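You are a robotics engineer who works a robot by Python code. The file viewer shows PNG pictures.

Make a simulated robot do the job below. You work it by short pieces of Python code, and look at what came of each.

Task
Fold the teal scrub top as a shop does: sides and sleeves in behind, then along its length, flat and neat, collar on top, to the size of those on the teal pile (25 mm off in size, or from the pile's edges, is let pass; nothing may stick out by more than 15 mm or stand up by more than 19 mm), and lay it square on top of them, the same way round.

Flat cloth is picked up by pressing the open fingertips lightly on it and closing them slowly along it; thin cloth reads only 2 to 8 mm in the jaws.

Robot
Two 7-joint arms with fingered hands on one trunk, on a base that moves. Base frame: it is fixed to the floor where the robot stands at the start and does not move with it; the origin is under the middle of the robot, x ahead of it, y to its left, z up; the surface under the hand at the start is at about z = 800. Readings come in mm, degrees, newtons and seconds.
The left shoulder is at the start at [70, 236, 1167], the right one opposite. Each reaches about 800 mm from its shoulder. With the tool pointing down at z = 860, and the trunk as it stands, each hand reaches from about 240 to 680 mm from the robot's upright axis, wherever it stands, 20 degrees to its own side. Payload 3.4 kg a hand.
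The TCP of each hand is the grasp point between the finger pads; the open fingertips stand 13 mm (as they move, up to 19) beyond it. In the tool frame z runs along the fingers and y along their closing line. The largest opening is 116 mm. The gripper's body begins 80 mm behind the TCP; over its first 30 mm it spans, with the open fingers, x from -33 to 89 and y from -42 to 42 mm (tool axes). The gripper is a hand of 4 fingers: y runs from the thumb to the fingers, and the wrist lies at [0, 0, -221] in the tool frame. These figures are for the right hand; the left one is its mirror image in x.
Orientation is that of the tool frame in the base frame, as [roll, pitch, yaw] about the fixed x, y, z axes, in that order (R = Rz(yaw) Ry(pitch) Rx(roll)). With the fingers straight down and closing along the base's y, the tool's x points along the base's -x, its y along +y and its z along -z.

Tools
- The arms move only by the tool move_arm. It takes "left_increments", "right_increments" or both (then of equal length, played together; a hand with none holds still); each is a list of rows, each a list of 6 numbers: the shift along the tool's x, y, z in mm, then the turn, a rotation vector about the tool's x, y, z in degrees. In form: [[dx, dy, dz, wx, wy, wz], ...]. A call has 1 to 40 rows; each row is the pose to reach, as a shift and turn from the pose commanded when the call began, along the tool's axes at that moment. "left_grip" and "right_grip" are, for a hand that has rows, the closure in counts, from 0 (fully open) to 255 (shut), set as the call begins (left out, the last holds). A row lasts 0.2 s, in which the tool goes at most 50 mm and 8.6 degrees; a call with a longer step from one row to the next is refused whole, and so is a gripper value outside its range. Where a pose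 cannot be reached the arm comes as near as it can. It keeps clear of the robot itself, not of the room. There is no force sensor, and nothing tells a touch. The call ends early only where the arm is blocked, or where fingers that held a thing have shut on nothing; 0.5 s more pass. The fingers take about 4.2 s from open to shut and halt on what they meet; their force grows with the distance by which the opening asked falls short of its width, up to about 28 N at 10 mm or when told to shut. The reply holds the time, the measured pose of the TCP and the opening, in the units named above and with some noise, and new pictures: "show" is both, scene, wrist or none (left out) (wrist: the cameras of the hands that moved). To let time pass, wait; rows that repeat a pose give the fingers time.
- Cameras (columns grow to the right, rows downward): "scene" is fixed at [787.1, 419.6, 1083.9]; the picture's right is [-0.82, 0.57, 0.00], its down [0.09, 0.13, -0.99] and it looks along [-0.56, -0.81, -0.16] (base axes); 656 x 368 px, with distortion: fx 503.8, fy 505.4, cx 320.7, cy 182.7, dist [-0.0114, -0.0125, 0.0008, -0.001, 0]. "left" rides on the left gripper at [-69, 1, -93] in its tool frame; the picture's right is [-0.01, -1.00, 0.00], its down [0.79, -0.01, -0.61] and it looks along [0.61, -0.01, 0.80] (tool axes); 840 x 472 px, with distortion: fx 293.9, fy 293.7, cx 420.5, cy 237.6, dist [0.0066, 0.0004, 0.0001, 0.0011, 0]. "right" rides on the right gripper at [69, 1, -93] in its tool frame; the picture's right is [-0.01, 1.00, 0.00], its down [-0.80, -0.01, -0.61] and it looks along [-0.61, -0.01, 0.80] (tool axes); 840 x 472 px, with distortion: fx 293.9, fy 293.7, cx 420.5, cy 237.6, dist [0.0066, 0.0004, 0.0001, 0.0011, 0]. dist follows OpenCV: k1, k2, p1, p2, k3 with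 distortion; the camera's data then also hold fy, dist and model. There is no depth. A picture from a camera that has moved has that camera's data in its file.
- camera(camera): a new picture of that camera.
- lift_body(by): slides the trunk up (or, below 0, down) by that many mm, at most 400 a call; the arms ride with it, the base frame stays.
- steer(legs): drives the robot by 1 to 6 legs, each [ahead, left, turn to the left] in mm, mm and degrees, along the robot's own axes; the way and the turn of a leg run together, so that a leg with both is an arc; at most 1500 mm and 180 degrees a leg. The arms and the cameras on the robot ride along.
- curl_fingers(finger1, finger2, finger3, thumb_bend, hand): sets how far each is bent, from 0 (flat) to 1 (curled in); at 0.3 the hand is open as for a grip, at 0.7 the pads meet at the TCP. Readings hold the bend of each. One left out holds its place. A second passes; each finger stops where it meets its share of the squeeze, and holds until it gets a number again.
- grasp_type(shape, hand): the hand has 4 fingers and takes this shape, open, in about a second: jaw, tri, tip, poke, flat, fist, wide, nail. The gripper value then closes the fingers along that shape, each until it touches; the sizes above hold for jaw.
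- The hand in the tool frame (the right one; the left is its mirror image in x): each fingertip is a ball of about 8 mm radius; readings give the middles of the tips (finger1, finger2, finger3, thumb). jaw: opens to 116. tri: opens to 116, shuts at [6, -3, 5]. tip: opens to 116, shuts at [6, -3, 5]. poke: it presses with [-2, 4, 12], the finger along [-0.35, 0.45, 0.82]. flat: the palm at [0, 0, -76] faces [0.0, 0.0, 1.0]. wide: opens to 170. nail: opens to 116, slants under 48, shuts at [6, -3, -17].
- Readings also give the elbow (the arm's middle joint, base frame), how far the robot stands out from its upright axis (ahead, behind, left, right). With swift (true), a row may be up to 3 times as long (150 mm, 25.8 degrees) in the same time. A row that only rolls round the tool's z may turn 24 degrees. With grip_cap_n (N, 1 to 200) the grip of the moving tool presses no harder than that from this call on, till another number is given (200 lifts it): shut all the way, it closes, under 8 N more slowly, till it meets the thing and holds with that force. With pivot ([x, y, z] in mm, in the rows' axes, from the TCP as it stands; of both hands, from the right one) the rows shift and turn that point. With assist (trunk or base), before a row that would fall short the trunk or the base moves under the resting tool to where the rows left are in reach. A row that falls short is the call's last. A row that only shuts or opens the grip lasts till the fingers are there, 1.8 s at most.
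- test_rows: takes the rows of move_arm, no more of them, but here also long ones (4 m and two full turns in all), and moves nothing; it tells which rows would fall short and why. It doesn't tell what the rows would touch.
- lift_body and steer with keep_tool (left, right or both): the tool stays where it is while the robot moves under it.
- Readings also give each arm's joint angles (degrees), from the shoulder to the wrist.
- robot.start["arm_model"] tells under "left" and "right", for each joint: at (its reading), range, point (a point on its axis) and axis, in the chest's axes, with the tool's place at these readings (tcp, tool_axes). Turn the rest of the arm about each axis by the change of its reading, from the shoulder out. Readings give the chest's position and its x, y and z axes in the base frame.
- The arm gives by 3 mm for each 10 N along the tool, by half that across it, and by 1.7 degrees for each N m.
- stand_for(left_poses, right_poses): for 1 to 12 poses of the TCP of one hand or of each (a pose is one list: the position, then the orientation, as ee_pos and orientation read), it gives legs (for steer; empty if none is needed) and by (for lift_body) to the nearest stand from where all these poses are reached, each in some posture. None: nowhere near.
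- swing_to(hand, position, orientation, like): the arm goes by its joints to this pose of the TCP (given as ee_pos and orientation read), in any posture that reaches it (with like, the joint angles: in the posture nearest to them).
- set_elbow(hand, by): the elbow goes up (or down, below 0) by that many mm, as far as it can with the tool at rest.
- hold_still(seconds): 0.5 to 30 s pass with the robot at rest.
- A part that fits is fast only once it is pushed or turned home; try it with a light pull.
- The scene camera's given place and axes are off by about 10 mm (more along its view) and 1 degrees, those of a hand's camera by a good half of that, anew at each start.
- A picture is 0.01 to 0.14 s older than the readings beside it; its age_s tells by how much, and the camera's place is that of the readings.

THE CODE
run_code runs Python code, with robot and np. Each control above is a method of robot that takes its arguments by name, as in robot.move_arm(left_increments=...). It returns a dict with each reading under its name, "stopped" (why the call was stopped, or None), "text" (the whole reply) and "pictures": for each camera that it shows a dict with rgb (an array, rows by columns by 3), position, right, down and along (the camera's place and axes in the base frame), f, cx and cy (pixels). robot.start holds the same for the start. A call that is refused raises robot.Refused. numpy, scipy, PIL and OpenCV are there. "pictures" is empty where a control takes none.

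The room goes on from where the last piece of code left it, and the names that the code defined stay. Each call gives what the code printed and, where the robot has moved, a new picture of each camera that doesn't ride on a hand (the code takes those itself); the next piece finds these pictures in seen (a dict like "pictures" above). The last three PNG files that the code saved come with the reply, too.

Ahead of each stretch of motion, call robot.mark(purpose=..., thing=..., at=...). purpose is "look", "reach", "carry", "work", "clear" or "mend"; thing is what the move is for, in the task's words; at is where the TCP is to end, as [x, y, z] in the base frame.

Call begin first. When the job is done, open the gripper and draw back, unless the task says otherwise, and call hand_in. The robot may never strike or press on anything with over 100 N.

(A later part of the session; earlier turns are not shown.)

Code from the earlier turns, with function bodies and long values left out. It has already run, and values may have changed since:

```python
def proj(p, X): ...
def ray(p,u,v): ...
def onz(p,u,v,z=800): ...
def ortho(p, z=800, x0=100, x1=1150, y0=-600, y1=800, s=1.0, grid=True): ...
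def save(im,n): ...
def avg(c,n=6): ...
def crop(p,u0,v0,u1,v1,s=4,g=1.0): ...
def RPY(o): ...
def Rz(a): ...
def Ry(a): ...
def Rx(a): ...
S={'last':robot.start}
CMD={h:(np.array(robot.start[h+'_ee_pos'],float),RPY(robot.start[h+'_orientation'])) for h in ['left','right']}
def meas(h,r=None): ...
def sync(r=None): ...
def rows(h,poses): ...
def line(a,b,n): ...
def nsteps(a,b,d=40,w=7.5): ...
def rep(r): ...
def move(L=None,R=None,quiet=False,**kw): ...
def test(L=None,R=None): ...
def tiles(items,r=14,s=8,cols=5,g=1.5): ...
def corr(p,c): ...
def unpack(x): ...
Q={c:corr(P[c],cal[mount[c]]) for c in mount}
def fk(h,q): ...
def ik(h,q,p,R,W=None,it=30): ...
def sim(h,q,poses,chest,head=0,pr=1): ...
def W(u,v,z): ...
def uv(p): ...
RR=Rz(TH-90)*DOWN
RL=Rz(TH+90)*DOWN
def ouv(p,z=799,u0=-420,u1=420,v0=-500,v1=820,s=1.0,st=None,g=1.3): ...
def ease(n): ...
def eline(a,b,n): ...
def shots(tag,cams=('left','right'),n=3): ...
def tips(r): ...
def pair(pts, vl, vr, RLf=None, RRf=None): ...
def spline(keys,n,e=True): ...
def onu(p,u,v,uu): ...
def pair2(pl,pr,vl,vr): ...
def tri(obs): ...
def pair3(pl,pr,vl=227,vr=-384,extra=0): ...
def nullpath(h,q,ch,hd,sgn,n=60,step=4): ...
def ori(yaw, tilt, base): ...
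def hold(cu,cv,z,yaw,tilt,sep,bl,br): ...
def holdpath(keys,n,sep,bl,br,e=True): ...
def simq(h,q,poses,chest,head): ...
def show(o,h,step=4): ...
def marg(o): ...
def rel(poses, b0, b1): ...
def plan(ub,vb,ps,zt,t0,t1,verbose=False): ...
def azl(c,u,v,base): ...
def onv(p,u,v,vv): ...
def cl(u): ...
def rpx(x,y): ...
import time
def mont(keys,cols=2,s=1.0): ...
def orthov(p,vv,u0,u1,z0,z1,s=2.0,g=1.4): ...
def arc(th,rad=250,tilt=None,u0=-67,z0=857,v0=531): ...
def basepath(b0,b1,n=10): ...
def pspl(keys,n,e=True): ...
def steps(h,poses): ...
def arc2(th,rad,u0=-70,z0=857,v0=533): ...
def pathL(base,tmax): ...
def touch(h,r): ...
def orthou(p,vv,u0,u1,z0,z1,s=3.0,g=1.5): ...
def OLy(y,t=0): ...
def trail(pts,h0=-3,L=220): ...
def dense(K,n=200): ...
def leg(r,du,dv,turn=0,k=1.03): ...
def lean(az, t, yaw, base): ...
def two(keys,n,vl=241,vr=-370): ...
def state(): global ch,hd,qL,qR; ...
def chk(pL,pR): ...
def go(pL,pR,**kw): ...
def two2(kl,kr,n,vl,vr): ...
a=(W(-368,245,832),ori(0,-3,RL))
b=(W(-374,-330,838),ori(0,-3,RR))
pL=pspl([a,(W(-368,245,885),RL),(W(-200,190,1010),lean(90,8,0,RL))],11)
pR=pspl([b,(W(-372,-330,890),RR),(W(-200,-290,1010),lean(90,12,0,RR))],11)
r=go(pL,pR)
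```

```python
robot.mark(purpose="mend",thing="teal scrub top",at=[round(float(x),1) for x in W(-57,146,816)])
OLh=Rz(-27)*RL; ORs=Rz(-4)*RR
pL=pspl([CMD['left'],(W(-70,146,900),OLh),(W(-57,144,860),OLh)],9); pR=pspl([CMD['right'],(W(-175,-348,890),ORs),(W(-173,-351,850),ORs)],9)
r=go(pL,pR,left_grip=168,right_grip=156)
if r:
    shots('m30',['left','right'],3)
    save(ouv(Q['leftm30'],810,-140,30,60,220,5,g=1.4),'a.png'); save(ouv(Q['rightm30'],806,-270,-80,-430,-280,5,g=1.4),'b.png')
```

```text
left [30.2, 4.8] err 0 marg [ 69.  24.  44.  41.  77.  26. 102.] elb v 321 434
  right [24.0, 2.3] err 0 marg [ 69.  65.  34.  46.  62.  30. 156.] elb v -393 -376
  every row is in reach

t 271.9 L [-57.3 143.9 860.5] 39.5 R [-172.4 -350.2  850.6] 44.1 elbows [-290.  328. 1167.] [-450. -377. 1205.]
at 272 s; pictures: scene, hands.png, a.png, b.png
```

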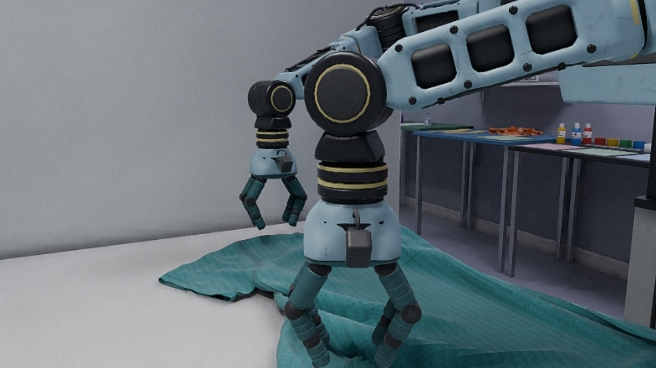

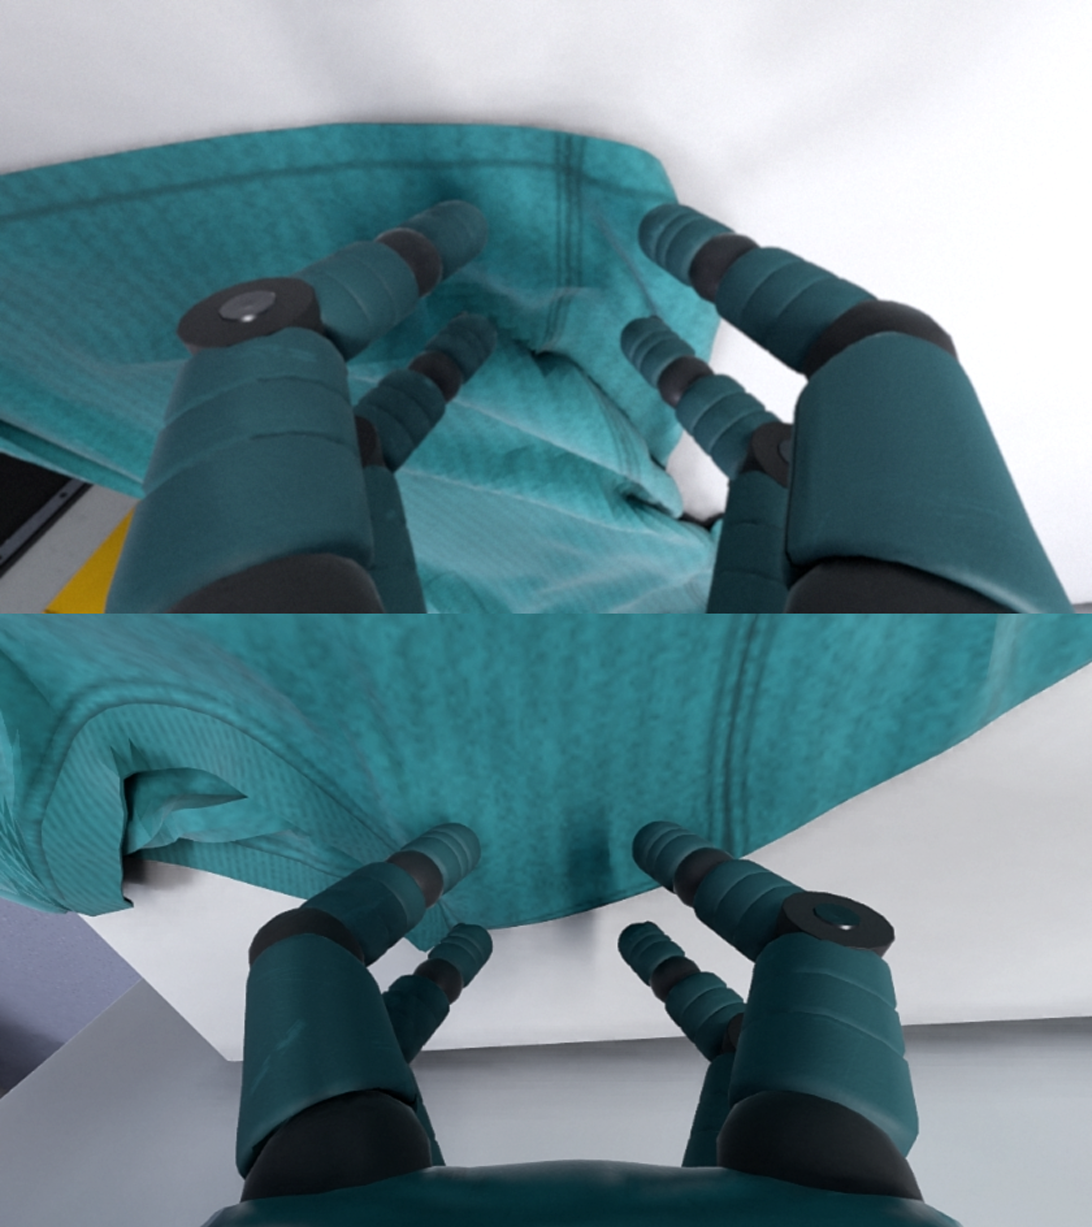

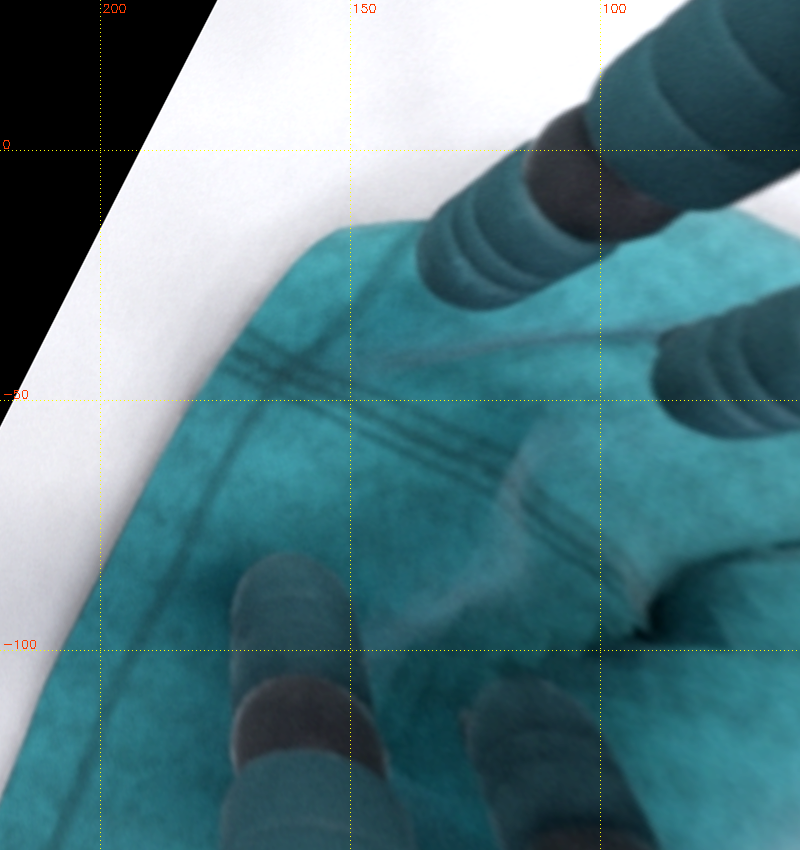

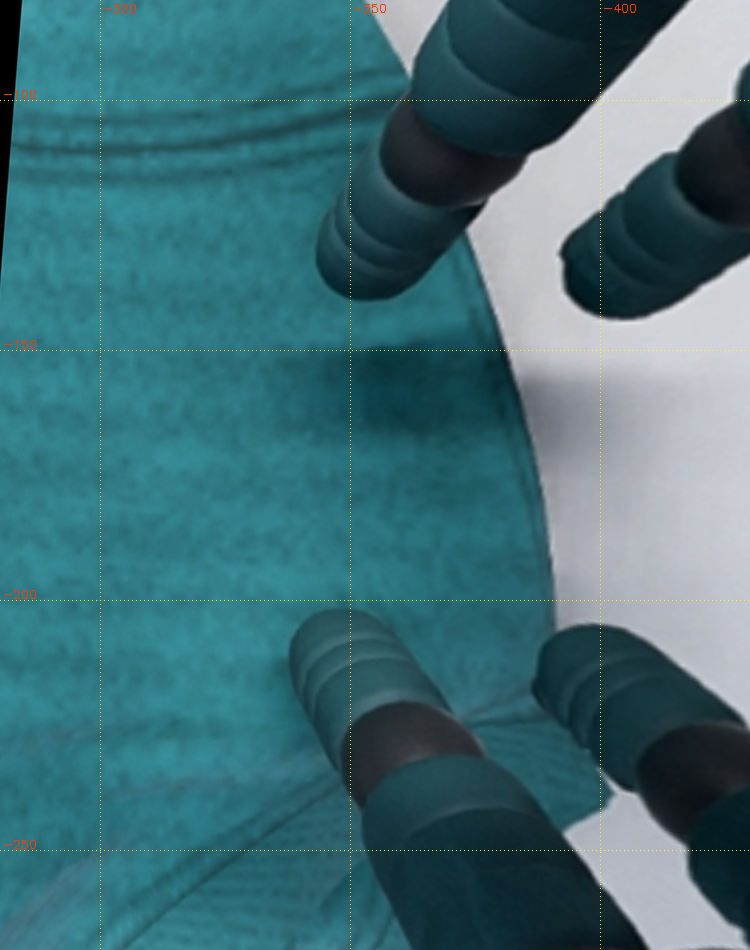

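```python
ORs=Rz(-6)*RR; OLh=Rz(-26)*RL
def press(pl,pr,zl,zr,thl=1.3,thr=1.3,n0=3,step=2.0,zmin=811):
    # lower both hands till each gives by its threshold
    L=eline(CMD['left'],(W(pl[0],pl[1],zl),pl[2]),n0) if pl else None
    R=eline(CMD['right'],(W(pr[0],pr[1],zr),pr[2]),n0) if pr else None
    r=move(L,R,quiet=True)
    for k in range(5):
        tl=touch('left',r)[0] if pl else 9; tr=touch('right',r)[0] if pr else 9
        print(zl,tl,zr,tr)
        ml=tl<thl and zl-step>=zmin; mr=tr<thr and zr-step>=zmin
        if not(ml or mr): break
        if ml: zl-=step
        if mr: zr-=step
        r=move([(W(pl[0],pl[1],zl),pl[2])] if pl else None,[(W(pr[0],pr[1],zr),pr[2])] if pr else None,quiet=True)
    return r
r=press((-53,144,OLh),(-168,-350,ORs),818,815,thl=1.5,thr=2.0)
r=move([CMD['left']]*2,[CMD['right']]*2,quiet=True,left_grip=255,right_grip=255); tips(r)
shots('m31',['left','right'],2)
```

```text
818 0.9 815 0.8
816.0 1.5 813.0 1.9
816.0 1.4 811.0 3.5
814.0 2.1 811.0 3.6
    left uv [-53.8 144.2 817.1] cmd [-53. 144. 814.] tipz [810.7 810.8 811.4 811.1] tips [[10.7, 6.3], [8.3, 6.3], [-6.6, 5.8], [-3.8, 6.0]] open 0.0 [0.68, 0.69, 0.7, 0.7]
    right uv [-166.8 -349.6  814.7] cmd [-168. -350.  811.] tipz [809.7 810.4 811.9 810.4] tips [[11.4, 5.2], [2.0, 4.2], [-14.7, 2.6], [-6.9, 4.4]] open 2.1 [0.68, 0.73, 0.66, 0.7]
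at 279 s; pictures: scene, hands.png
```

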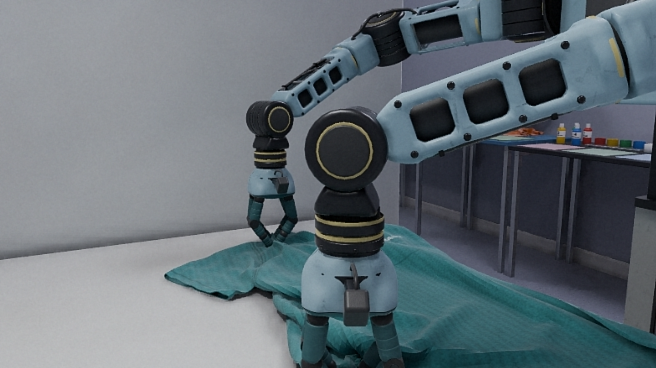

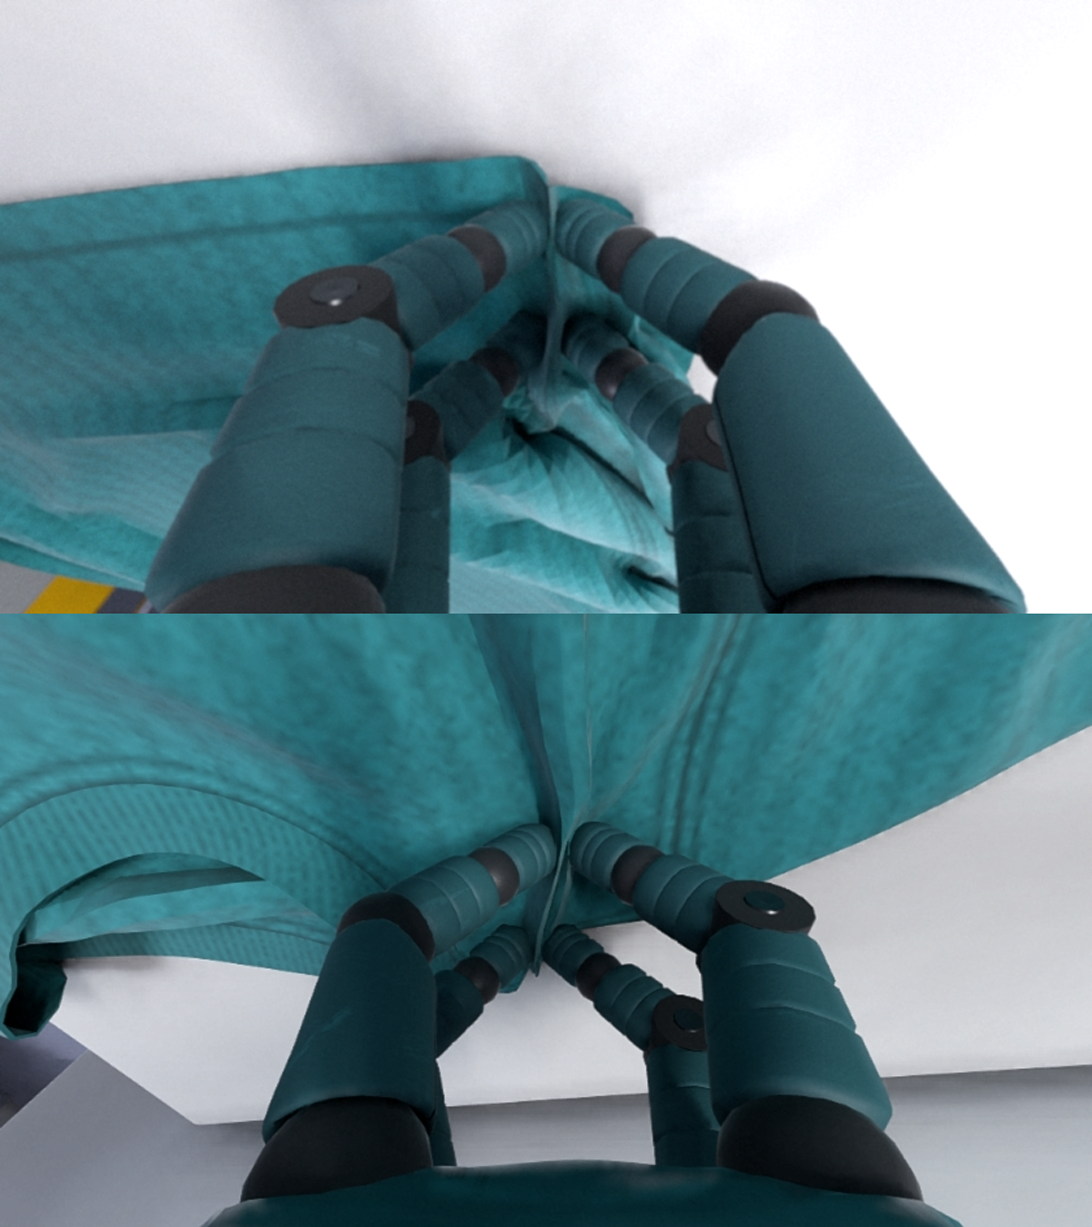

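```python
robot.mark(purpose="mend",thing="teal scrub top",at=[round(float(x),1) for x in W(-50,262,1455)])
pL=pspl([CMD['left'],(W(-60,160,880),Rz(-20)*RL),(W(-105,235,1080),ori(-3,5,RL)),(W(-110,256,1280),ori(0,25,RL))],16)
pR=pspl([CMD['right'],(W(-165,-350,865),Rz(-4)*RR),(W(-135,-350,1000),ori(0,5,RR)),(W(-110,-350,1175),ori(0,25,RR))],16)
print([round(np.linalg.norm(a[0]-b[0])) for a,b in zip(pL,pR)])
r=go(pL,pR)
if r:
    r=robot.lift_body(by=90); S['last']=r; sync(r)
    r=go(eline(CMD['left'],(W(-55,260,1462),ori(0,42,RL)),6),eline(CMD['right'],(W(-55,-350,1355),ori(0,42,RR)),6))
    shots('m32',['left','right','scene'],3); save(crop(Q['scenem32'],130,0,560,368,3,1.6),'a.png')
```

```text
[511, 515, 521, 529, 540, 552, 566, 578, 587, 594, 600, 605, 609, 612, 614, 615]
  left [38.0, 3.6] err 0 marg [ 46.  20.  44.  32.  76.  17. 117.] elb v 305 488
  right [28.8, 3.2] err 0 marg [ 52.  70.  33.  54.  70.  28. 157.] elb v -386 -367
  every row is in reach

t 282.3 L [-110.6  256.5 1281. ] 0.0 R [-109.9 -349.2 1175.9] 2.7 elbows [-363.  486. 1353.] [-484. -386. 1257.]
  left [21.8, 3.5] err 0 marg [ 40.  54.  60.  56.  72.  17. 119.] elb v 463 482
  right [21.4, 3.5] err 0 marg [ 47.  70.  50.  55.  73.  29. 160.] elb v -386 -377
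  every row is in reach

t 286.1 L [ -55.6  259.1 1462.4] 0.0 R [ -55.9 -349.5 1355.6] 2.9 elbows [-369.  465. 1468.] [-469. -378. 1366.]
at 287 s; pictures: scene, hands.png, a.png
```

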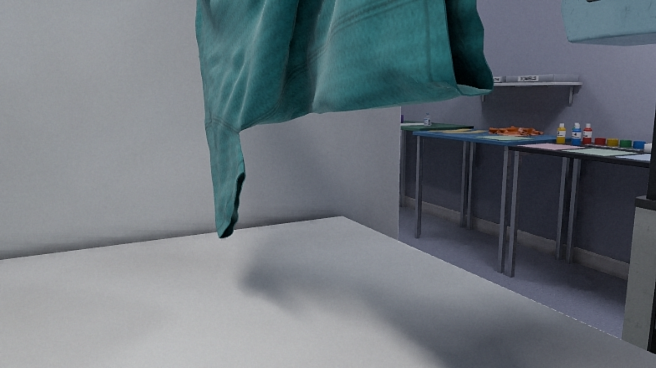

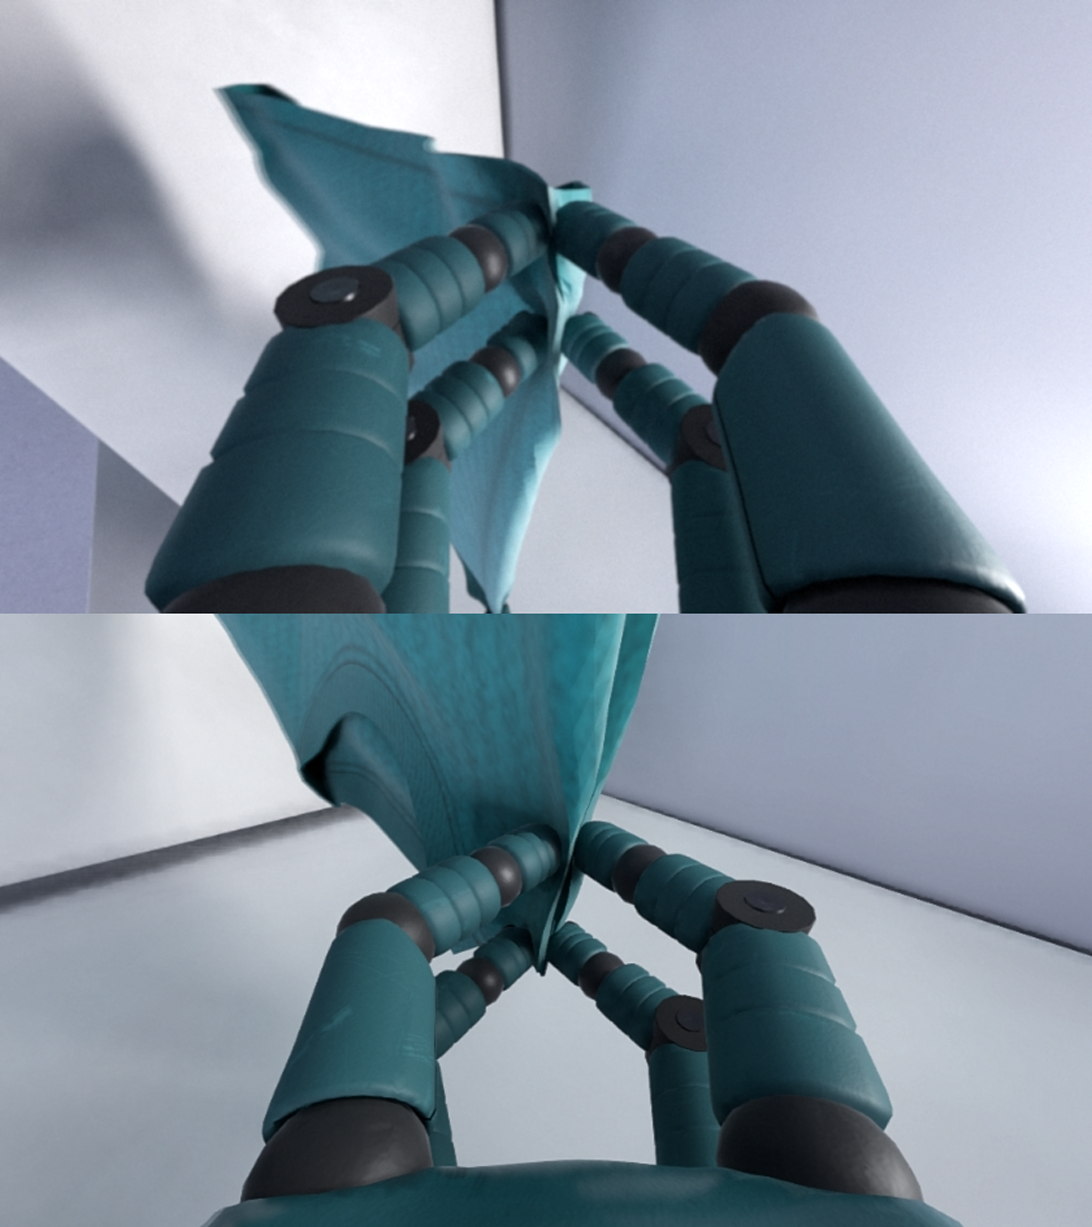

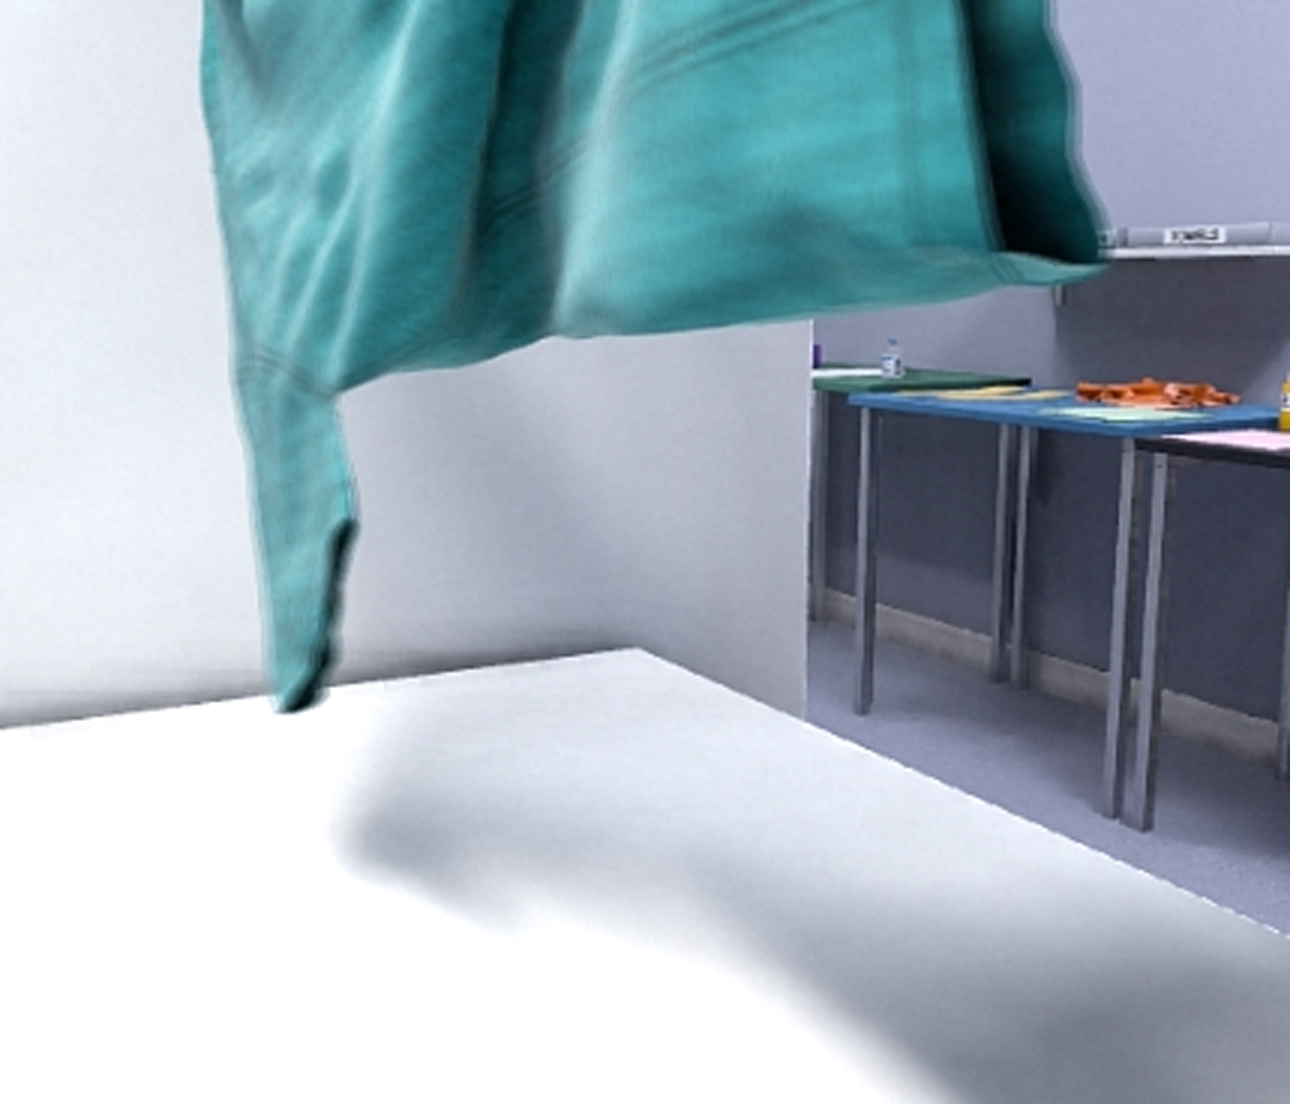

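```python
time.sleep(1.5)
shots('m33',['left','right','scene'],3); save(crop(Q['scenem33'],150,0,540,260,3.2,1.6),'a.png'); save(crop(Q['leftm33'],140,30,520,420,3,1.6),'b.png')
sc=Q['scenem33']
for nm,px in [('hem bottom',(470,95)),('sleeve',(224,237))]: print(nm,onu(sc,px[0],px[1],-55).round(),onv(sc,px[0],px[1],270).round())
```

```text
hem bottom [ -55.  285. 1078.] [ -69.  270. 1078.]
sleeve [ -55. -277.  846.] [  91.  270. 1007.]
at 288 s; pictures: hands.png, a.png, b.png
```

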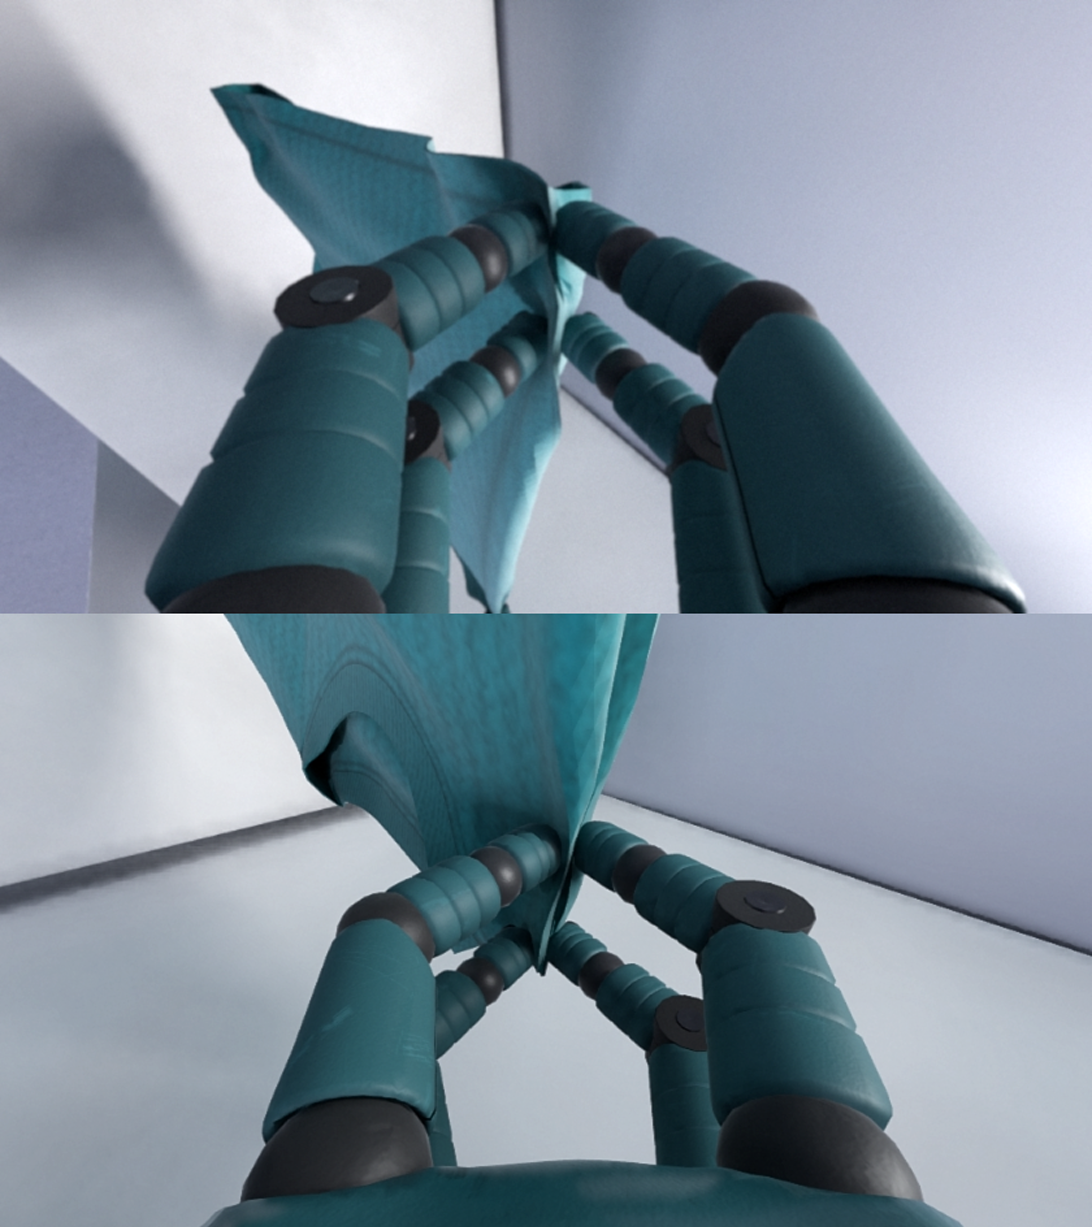

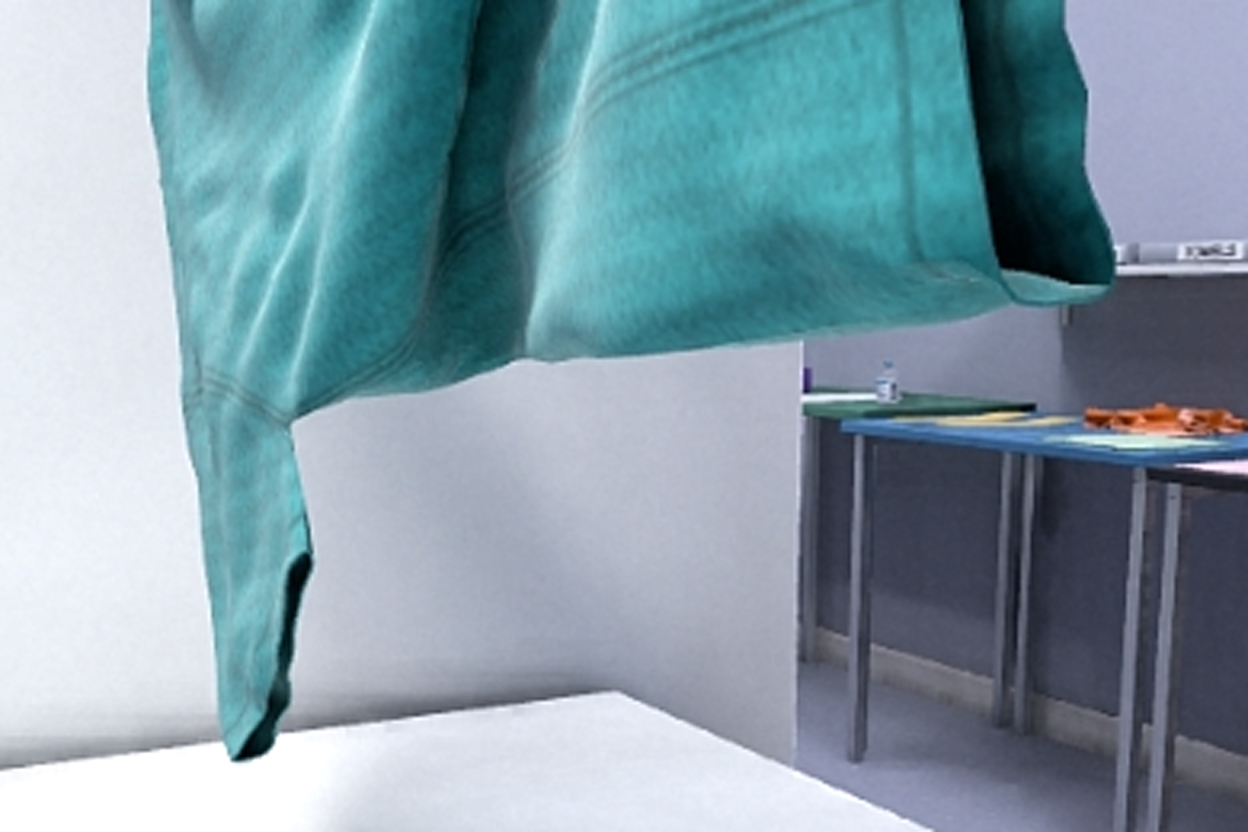

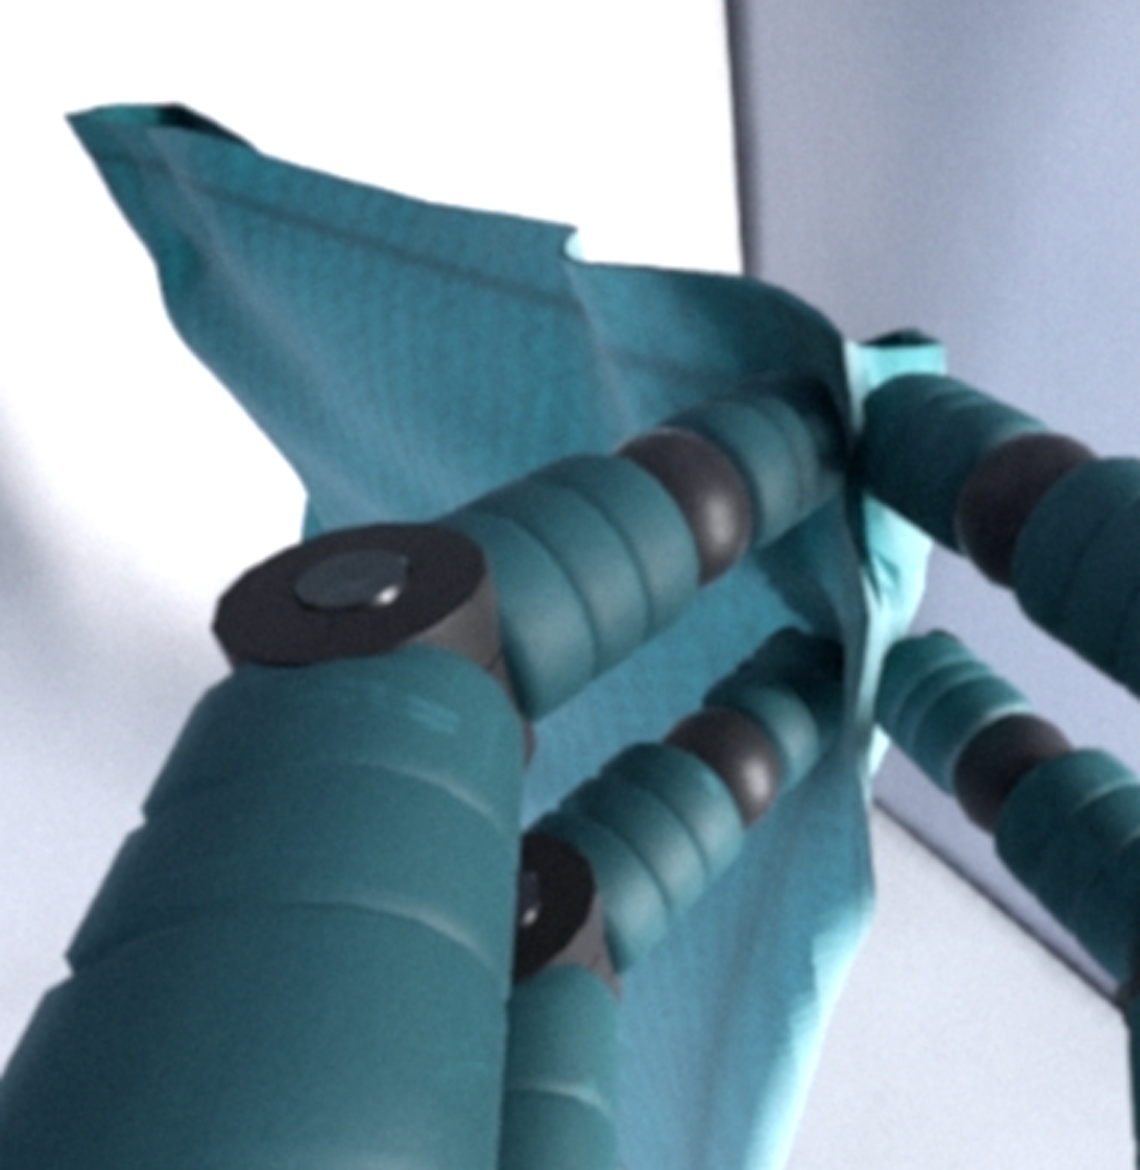

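```python
r=robot.curl_fingers(finger1=0.8,finger2=0.6,finger3=0.6,thumb_bend=0.8,hand='left'); S['last']=r; print(r['stopped']); tips(r)
time.sleep(1.0)
shots('m34',['left','scene'],2)
```

```text
None
    left uv [ -55.7  259.6 1462.5] cmd [ -55.  260. 1462.] tipz [1451.8 1442.6 1473.6 1463.6] tips [[11.7, 3.8], [23.9, 5.2], [-21.6, 4.5], [-5.0, 3.1]] open 0.8 [0.69, 0.6, 0.6, 0.74]
    right uv [ -56.1 -349.7 1355.5] cmd [ -55. -350. 1355.] tipz [1359.2 1354.5 1343.6 1349.1] tips [[11.5, 5.2], [2.7, 3.9], [-14.4, 3.2], [-5.9, 3.1]] open 2.9 [0.67, 0.72, 0.67, 0.72]
at 291 s; pictures: scene, hands.png
```

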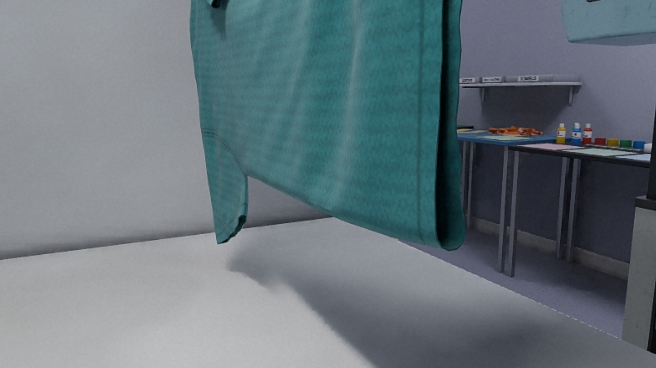

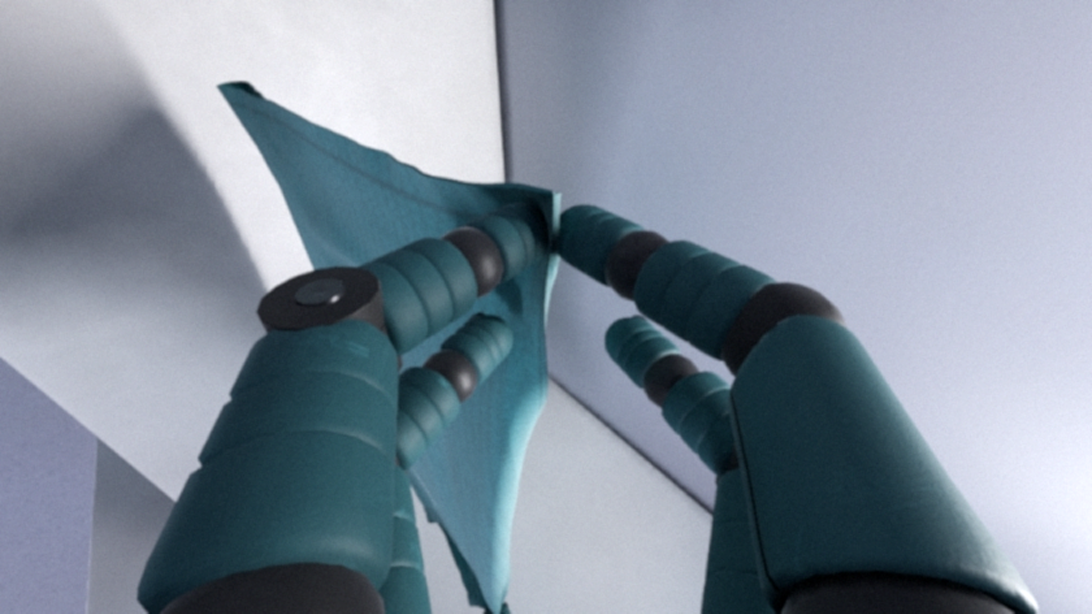

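```python
sc=Q['scenem34']
for nm,px in [('hem bottom',(452,250)),('mid',(340,221)),('armpit',(247,176)),('sleeve',(221,243)),('sleeve low',(246,218))]: print(nm,onu(sc,px[0],px[1],-55).round(),onu(sc,px[0],px[1],-45).round())
save(crop(sc,150,0,540,300,3.2,1.6),'a.png')
save(np.vstack([ouv(Q['scene17'],804,-400,20,-450,280,1.5),ouv(Q['scene18'],804,-400,20,-450,280,1.5)]),'b.png')
```

```text
hem bottom [-55. 275. 981.] [-45. 287. 985.]
mid [-55. 125. 965.] [-45. 143. 971.]
armpit [ -55. -144.  968.] [ -45. -113.  973.]
sleeve [ -55. -298.  830.] [ -45. -260.  842.]
sleeve low [ -55. -155.  906.] [ -45. -123.  914.]
at 291 s; pictures: a.png, b.png
```

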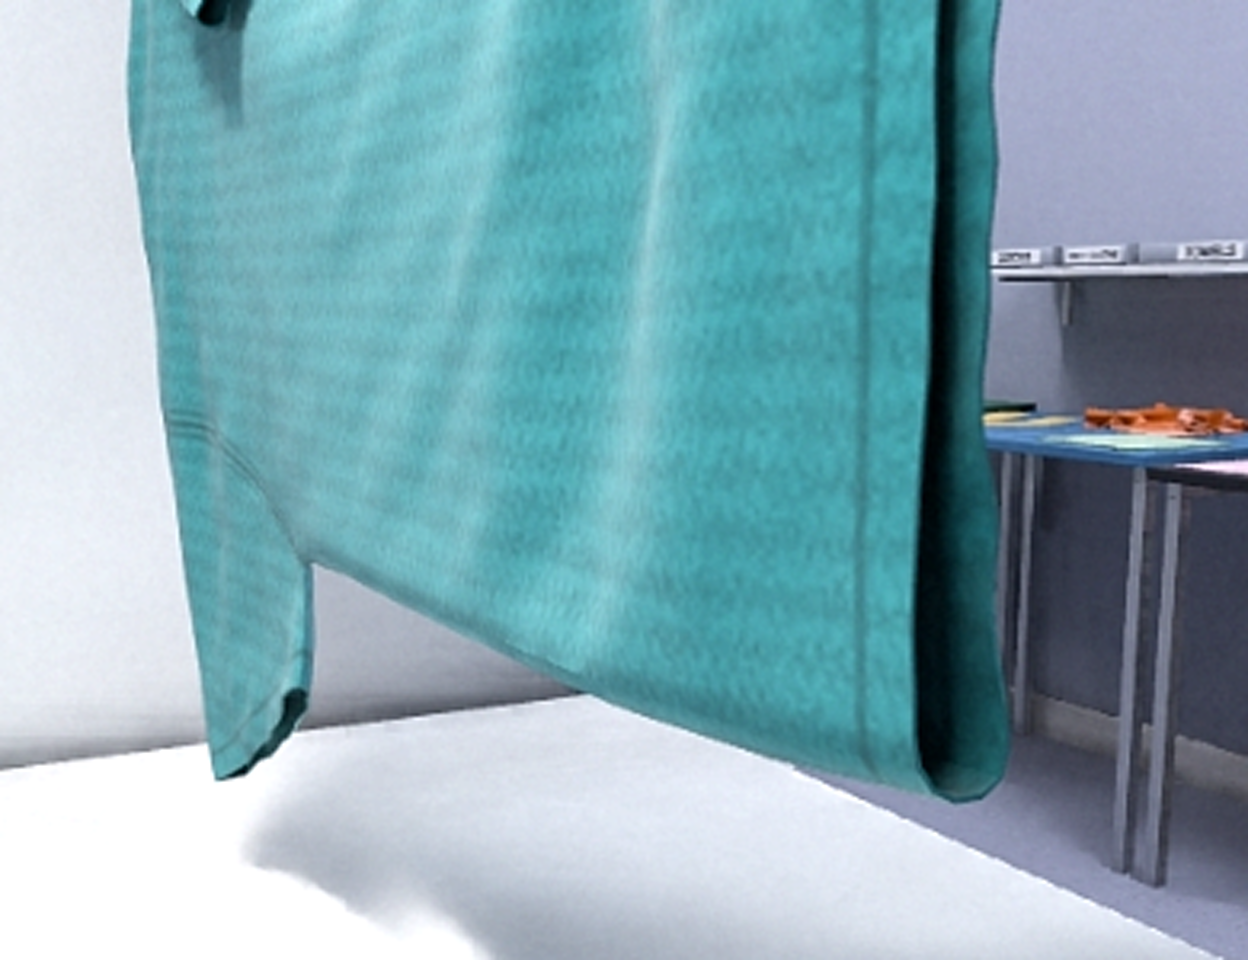

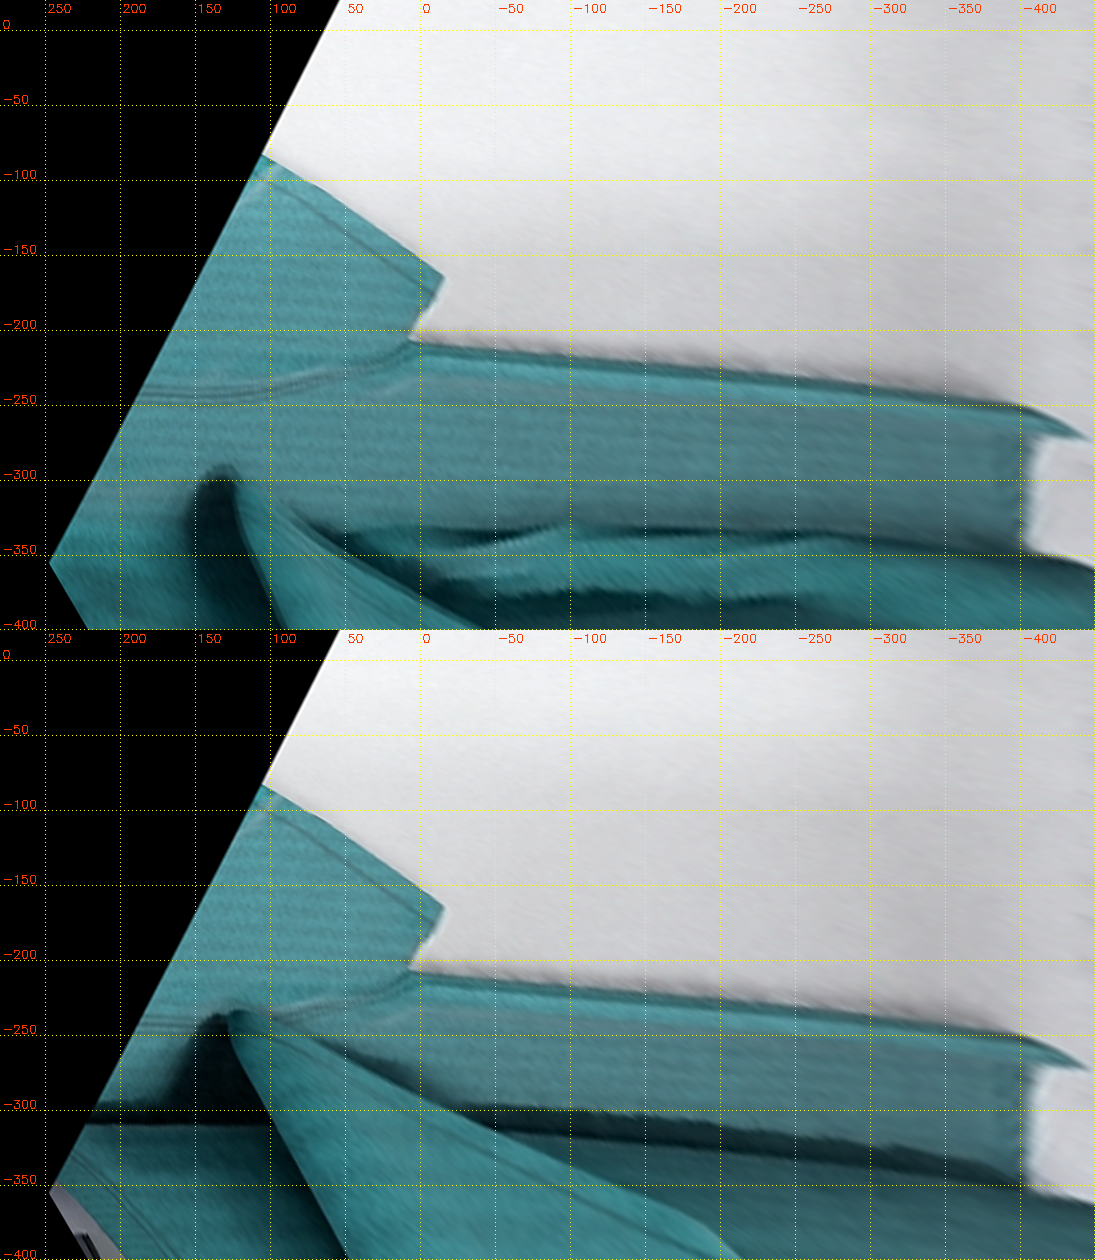

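```python
robot.mark(purpose="work",thing="teal scrub top",at=[round(float(x),1) for x in W(-300,-350,1112)])
kr=[(-55,1355,42),(-48,1324,40),(-64,1302,37),(-110,1275,30),(-150,1236,24),(-188,1192,17),(-216,1169,13),(-258,1142,8),(-298,1112,4)]
kl=[(-55,1462,42),(-45,1424,40),(-56,1400,37),(-96,1372,30),(-132,1333,24),(-166,1289,17),(-196,1265,13),(-243,1236,8),(-288,1205,4)]
pL,pR=two2(kl,kr,20,263,-350)
print([round(np.linalg.norm(a[0]-b[0])) for a,b in zip(pL,pR)])
r=go(pL,pR)
if r:
    shots('m35',['left','right','scene'],3); save(crop(Q['scenem35'],200,0,656,368,2.6,1.6),'a.png'); save(ouv(Q['scenem35'],806,-400,20,-450,280,1.6),'b.png')
```

```text
[622, 622, 622, 622, 621, 621, 621, 620, 620, 620, 620, 620, 620, 620, 620, 620, 620, 620, 620, 620]
  left [23.3, 3.0] err 0 marg [42. 55. 57. 13. 70. 18. 94.] elb v 466 552
  right [22.7, 2.8] err 0 marg [ 50.  40.  45.  23.  74.  20. 157.] elb v -401 -377
  every row is in reach

t 295.6 L [-288.2  264.2 1205. ] 0.8 R [-298.5 -349.8 1112.2] 2.9 elbows [-395.  554. 1386.] [-614. -394. 1284.]
at 297 s; pictures: scene, hands.png, a.png, b.png
```

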